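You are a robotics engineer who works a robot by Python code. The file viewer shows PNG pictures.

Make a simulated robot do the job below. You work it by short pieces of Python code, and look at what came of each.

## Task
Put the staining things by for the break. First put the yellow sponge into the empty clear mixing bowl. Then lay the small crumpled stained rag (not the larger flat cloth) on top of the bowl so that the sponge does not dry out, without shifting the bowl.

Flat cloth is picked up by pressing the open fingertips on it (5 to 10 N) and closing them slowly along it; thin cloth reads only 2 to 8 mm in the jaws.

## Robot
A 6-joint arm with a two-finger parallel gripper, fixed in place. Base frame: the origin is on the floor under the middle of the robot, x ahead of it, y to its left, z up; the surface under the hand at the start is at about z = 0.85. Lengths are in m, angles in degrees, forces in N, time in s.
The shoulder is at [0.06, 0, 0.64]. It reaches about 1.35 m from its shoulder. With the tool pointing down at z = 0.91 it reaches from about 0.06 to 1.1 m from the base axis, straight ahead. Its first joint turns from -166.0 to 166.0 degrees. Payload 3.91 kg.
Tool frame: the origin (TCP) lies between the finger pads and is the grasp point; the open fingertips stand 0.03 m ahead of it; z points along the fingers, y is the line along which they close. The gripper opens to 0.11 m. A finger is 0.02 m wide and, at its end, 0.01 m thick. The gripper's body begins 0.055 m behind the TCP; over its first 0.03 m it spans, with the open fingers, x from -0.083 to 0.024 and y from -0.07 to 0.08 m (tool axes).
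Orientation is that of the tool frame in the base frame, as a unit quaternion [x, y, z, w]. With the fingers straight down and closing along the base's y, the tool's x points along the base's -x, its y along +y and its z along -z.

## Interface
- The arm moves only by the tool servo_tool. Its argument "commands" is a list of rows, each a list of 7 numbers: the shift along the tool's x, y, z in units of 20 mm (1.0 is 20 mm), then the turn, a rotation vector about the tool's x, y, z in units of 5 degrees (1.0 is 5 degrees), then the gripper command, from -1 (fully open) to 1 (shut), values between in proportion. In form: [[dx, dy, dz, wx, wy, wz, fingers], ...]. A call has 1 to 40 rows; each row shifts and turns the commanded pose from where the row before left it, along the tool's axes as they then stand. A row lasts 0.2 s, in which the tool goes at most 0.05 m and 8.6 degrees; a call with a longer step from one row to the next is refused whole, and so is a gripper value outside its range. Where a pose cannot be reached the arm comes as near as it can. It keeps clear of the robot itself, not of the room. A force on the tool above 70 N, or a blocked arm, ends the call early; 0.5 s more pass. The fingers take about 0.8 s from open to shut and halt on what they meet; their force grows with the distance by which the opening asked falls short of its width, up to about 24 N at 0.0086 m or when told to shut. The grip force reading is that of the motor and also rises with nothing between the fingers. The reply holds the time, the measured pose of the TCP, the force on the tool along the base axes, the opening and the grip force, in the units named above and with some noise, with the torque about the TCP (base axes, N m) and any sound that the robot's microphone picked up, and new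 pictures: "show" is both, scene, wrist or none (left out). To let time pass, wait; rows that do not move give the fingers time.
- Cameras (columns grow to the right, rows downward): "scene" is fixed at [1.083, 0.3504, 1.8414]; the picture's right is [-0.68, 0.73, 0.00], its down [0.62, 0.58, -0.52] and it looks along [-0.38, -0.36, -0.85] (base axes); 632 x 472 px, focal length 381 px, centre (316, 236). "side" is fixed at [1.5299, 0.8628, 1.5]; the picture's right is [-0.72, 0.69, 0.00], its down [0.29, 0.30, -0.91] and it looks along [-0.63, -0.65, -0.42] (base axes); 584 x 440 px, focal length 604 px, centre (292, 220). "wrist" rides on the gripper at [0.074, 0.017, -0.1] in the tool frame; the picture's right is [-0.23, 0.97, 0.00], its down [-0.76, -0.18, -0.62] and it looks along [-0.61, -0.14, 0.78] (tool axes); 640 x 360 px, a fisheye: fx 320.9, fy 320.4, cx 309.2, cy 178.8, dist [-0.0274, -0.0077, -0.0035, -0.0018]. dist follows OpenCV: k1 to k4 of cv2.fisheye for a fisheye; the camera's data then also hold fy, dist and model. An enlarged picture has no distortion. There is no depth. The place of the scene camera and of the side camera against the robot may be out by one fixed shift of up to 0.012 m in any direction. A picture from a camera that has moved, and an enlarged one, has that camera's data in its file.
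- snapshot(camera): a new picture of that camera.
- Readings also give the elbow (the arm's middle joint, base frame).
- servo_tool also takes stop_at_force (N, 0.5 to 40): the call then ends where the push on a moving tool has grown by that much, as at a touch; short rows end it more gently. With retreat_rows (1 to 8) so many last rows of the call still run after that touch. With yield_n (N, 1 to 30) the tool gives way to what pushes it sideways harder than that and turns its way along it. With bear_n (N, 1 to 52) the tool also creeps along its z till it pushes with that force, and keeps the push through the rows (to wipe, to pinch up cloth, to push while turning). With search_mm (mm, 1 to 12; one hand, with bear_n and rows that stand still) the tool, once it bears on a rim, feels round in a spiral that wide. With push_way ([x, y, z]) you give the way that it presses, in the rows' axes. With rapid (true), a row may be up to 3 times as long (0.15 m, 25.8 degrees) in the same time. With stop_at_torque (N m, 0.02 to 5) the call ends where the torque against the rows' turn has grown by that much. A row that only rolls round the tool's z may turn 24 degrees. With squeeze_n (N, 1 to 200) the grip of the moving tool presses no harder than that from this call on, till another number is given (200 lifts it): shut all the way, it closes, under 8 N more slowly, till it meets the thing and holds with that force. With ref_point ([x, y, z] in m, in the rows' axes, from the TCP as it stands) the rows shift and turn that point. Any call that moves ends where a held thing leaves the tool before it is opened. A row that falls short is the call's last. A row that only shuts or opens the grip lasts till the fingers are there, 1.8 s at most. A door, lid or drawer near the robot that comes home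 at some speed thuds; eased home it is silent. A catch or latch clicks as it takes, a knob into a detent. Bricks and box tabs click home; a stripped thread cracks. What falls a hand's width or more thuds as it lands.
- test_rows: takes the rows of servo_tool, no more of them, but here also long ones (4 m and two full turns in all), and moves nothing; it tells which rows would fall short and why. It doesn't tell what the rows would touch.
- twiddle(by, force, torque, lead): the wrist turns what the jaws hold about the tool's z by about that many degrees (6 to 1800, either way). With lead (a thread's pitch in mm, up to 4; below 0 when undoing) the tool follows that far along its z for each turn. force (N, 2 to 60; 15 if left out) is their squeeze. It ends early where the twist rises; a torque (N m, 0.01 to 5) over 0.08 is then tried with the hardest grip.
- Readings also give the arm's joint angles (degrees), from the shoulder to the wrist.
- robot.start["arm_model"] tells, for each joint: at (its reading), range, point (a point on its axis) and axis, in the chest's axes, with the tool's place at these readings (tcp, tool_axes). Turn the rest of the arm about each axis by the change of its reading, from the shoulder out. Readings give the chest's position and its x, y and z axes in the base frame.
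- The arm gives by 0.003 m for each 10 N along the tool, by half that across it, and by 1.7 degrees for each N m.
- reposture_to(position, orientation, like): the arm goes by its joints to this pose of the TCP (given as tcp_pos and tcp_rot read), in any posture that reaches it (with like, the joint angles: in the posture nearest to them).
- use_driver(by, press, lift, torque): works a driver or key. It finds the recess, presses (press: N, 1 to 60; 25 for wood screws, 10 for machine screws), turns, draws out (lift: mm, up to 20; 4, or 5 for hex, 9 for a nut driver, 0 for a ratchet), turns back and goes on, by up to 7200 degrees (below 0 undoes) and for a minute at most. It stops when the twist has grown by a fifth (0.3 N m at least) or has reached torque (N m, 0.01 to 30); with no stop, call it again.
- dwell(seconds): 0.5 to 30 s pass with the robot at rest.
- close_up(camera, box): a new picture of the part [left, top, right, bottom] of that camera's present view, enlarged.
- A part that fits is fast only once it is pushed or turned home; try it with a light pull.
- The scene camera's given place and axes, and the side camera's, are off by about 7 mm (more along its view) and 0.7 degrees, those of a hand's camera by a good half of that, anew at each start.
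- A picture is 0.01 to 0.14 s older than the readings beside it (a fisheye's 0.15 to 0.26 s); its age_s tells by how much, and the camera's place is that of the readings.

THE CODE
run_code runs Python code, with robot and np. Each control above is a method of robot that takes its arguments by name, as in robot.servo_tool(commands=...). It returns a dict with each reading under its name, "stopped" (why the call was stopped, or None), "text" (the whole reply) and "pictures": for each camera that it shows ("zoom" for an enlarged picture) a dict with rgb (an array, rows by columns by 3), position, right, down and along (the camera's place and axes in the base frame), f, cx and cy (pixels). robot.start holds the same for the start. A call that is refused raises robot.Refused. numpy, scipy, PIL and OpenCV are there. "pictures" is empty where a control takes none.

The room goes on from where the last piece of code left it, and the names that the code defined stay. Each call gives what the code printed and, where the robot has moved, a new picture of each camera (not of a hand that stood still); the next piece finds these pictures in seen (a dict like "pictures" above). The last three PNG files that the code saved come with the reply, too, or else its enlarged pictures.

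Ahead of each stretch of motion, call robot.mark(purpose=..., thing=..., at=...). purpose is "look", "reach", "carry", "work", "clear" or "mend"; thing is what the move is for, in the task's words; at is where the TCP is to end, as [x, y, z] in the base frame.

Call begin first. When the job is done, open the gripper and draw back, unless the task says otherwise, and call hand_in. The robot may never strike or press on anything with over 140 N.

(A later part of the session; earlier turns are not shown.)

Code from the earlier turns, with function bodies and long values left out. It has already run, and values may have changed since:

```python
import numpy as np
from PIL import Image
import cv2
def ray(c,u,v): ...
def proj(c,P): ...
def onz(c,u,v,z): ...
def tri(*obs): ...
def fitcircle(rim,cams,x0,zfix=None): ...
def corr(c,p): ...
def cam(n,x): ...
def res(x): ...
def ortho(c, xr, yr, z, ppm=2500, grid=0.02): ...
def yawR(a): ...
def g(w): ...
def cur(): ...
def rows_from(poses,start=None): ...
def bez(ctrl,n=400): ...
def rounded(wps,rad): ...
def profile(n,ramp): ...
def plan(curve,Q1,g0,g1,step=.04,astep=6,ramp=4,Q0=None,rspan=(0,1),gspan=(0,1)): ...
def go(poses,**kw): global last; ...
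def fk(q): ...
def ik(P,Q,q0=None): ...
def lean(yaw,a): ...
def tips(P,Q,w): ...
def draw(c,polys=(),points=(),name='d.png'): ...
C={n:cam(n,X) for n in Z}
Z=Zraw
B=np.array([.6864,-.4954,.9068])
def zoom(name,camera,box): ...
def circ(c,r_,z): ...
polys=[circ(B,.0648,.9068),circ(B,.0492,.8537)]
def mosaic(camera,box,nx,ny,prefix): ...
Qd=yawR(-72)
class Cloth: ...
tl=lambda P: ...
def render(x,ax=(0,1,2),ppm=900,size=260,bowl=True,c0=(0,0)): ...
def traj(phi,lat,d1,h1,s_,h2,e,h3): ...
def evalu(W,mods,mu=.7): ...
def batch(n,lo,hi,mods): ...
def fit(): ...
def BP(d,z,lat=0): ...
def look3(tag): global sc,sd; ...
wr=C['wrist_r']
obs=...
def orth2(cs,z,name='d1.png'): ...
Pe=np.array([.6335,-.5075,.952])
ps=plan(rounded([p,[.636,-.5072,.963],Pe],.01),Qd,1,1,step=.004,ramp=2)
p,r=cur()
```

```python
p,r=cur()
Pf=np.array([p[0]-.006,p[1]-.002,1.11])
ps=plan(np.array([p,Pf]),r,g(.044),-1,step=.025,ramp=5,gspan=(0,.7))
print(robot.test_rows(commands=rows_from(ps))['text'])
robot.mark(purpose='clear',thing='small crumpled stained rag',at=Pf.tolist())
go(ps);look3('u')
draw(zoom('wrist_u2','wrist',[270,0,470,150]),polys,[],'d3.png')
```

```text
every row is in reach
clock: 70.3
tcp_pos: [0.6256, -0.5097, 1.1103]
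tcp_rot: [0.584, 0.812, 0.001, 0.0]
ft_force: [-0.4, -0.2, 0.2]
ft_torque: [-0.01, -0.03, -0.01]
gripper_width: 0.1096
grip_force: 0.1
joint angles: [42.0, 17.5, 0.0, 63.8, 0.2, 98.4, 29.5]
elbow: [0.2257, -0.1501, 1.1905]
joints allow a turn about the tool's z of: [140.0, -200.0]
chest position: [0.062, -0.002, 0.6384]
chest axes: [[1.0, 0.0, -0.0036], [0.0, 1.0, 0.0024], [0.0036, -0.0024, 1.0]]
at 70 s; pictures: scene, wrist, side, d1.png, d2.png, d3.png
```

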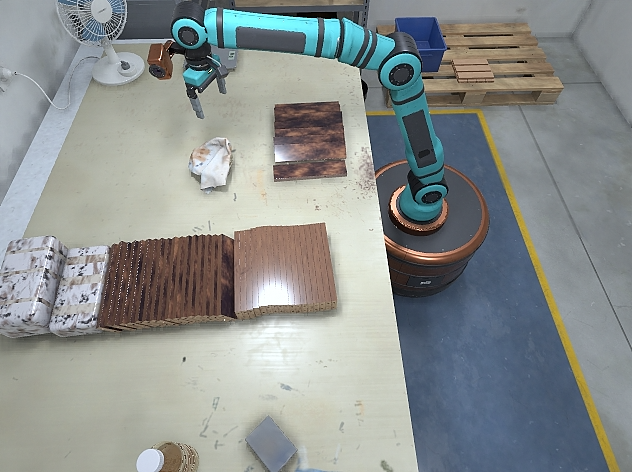

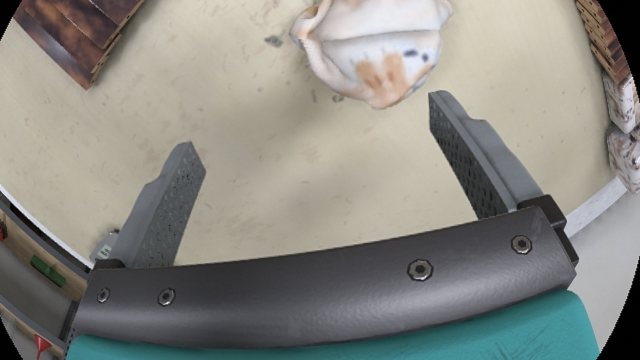

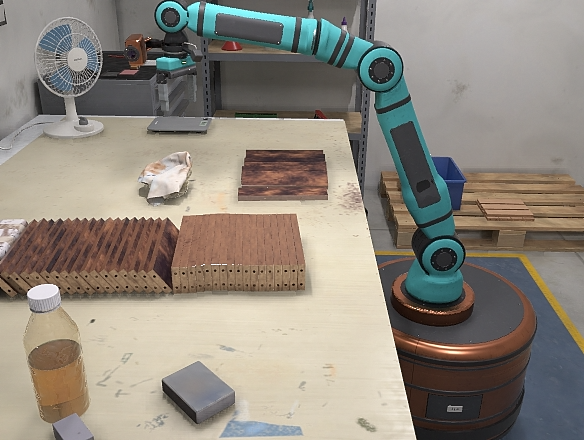

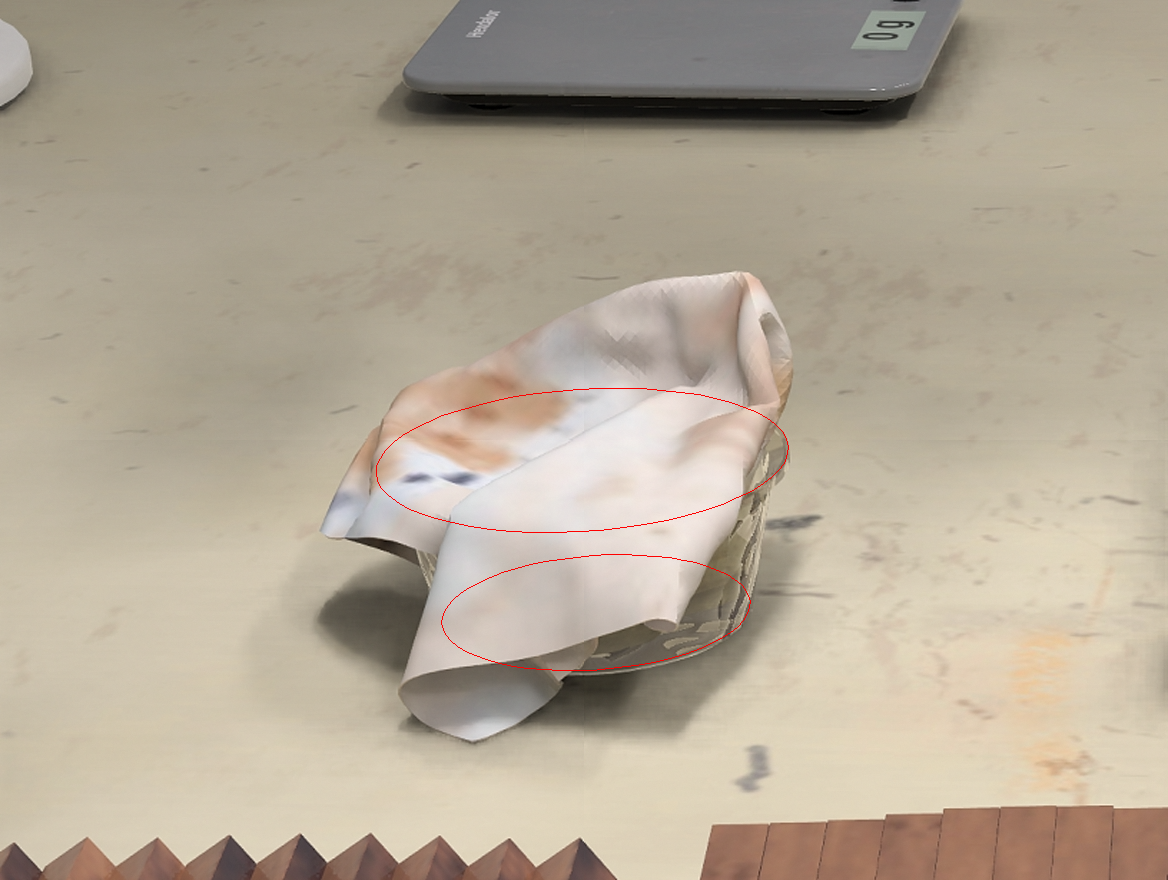

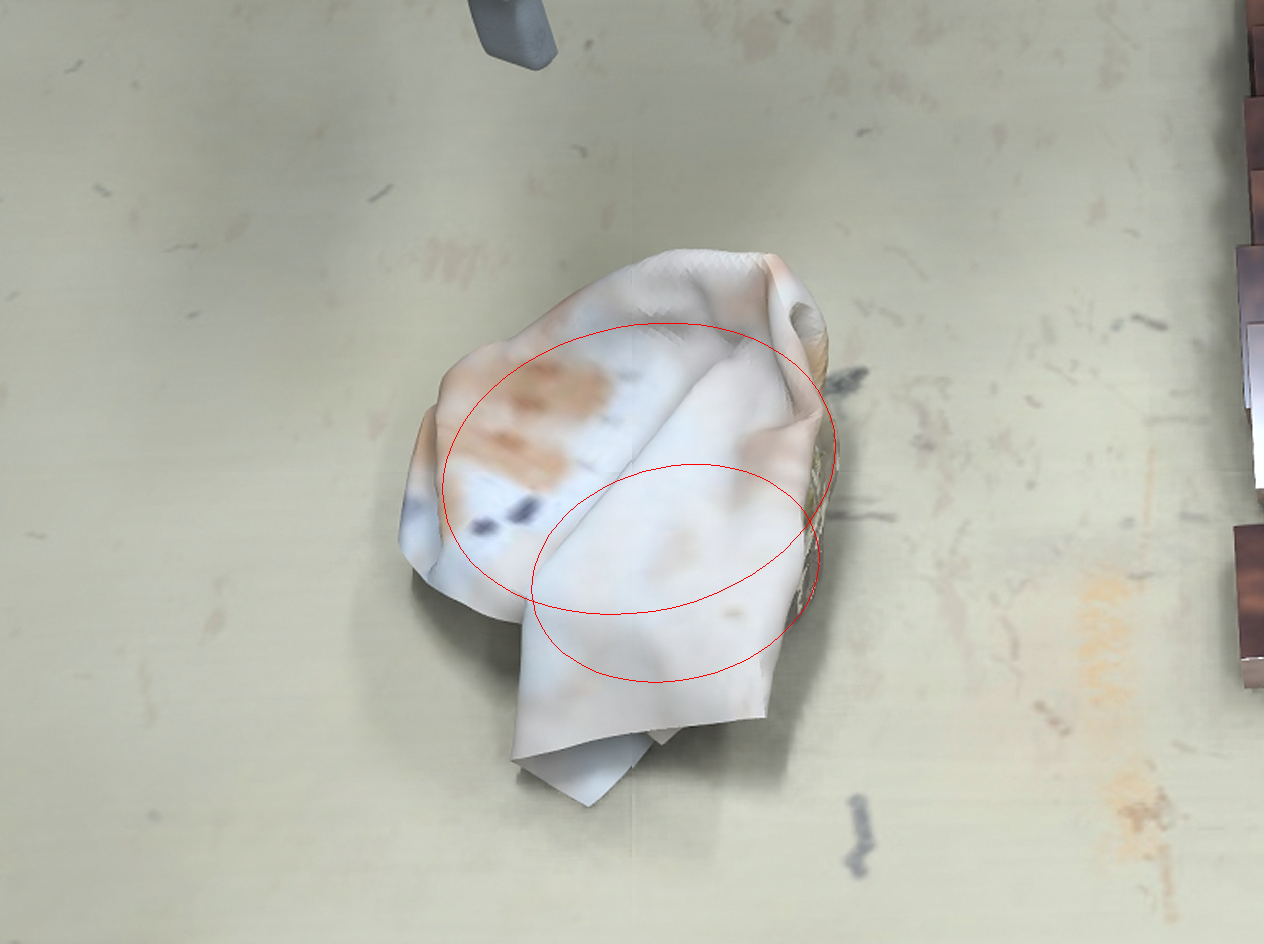

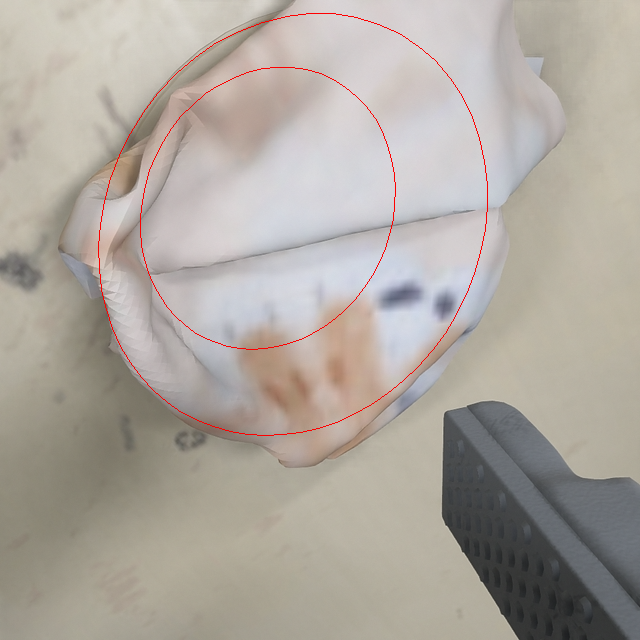

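```python
old=sc['rgb'].astype(float)
print(robot.dwell(seconds=3)['text'])
sc2=mosaic('scene',[148,112,148+128,112+96],2,2,'v')
def diff(a,b):
    a=cv2.GaussianBlur(a.astype(float),(0,0),1.5);b=cv2.GaussianBlur(b.astype(float),(0,0),1.5);b*=a.mean((0,1))/b.mean((0,1));return np.abs(a-b).max(-1)
print('changed px',(diff(old,sc2['rgb'])>25).sum())
now=robot.snapshot(camera='scene')['pictures']['scene']['rgb']
Image.fromarray(np.clip(diff(Z['scene0']['rgb'],now)*4,0,255).astype(np.uint8)).save('d1.png')
e=robot.close_up(camera='side',box=[125,145,215,215])['pictures']['zoom']['rgb']
Image.fromarray(np.hstack([e,(e*.5+Z['side_bowl']['rgb']*.5).astype(np.uint8)])).save('d2.png')
```

```text
clock: 73.3
tcp_pos: [0.6255, -0.5096, 1.1103]
tcp_rot: [0.584, 0.812, 0.001, 0.0]
ft_force: [-0.2, -0.1, -0.6]
mean force: [-0.07, 0.11, -0.07]
ft_torque: [0.01, 0.02, 0.04]
gripper_width: 0.1096
grip_force: 0.1
joint angles: [42.1, 17.5, 0.0, 63.8, 0.2, 98.4, 29.5]
elbow: [0.2257, -0.1501, 1.1905]
chest position: [0.062, -0.002, 0.6384]
chest axes: [[1.0, 0.0, -0.0035], [0.0, 1.0, 0.0023], [0.0035, -0.0023, 1.0]]
changed px 0
at 73 s; pictures: scene, wrist, side, d1.png, d2.png
```

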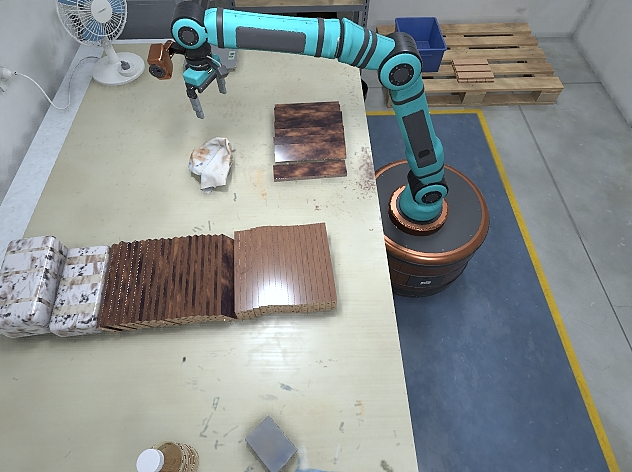

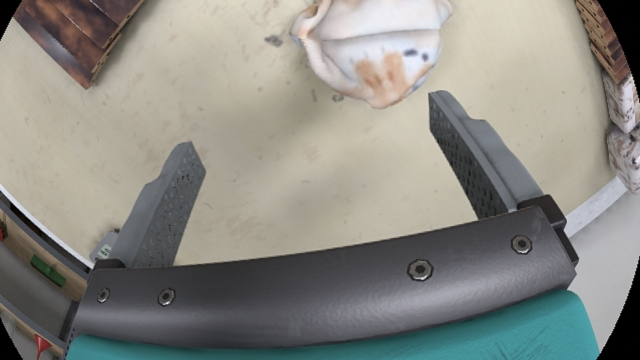

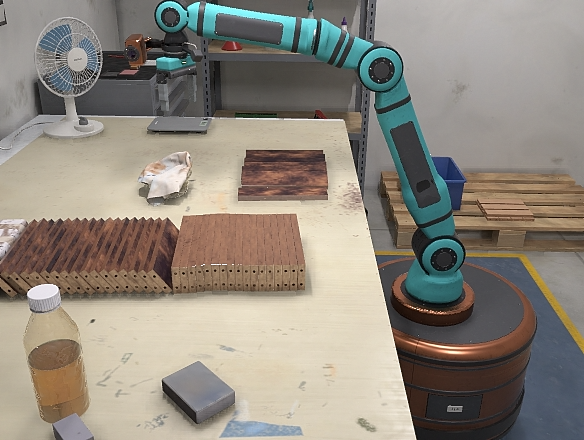

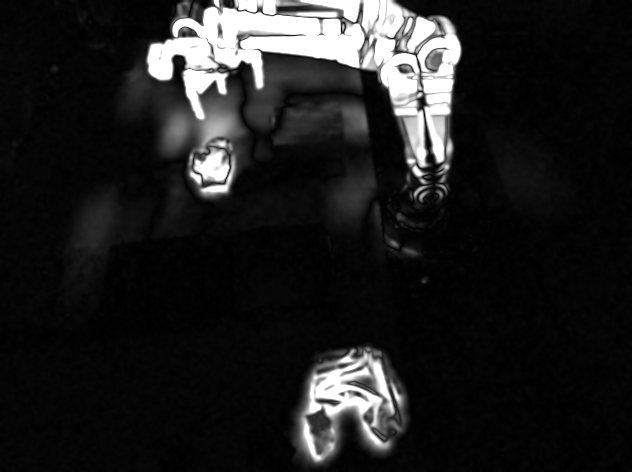

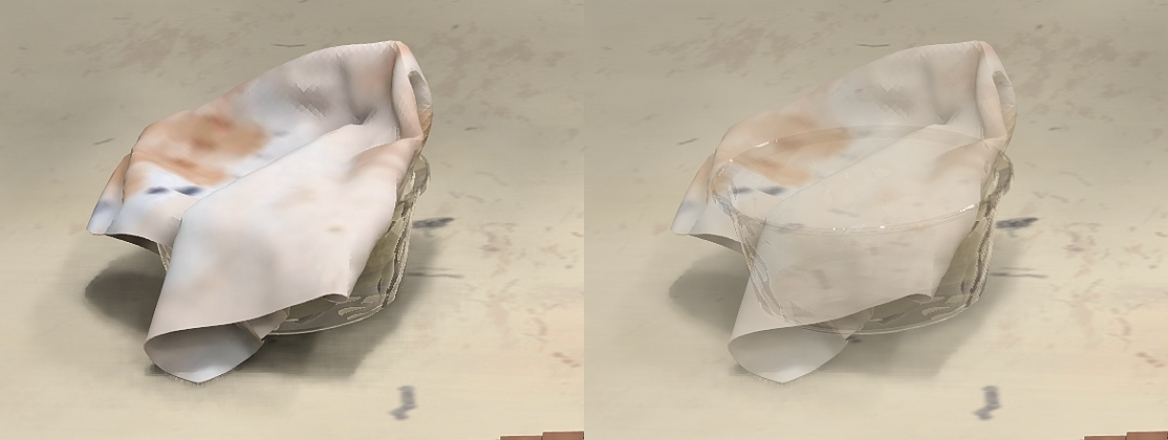

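Request:
hand_in()

```text
Handed in.
```

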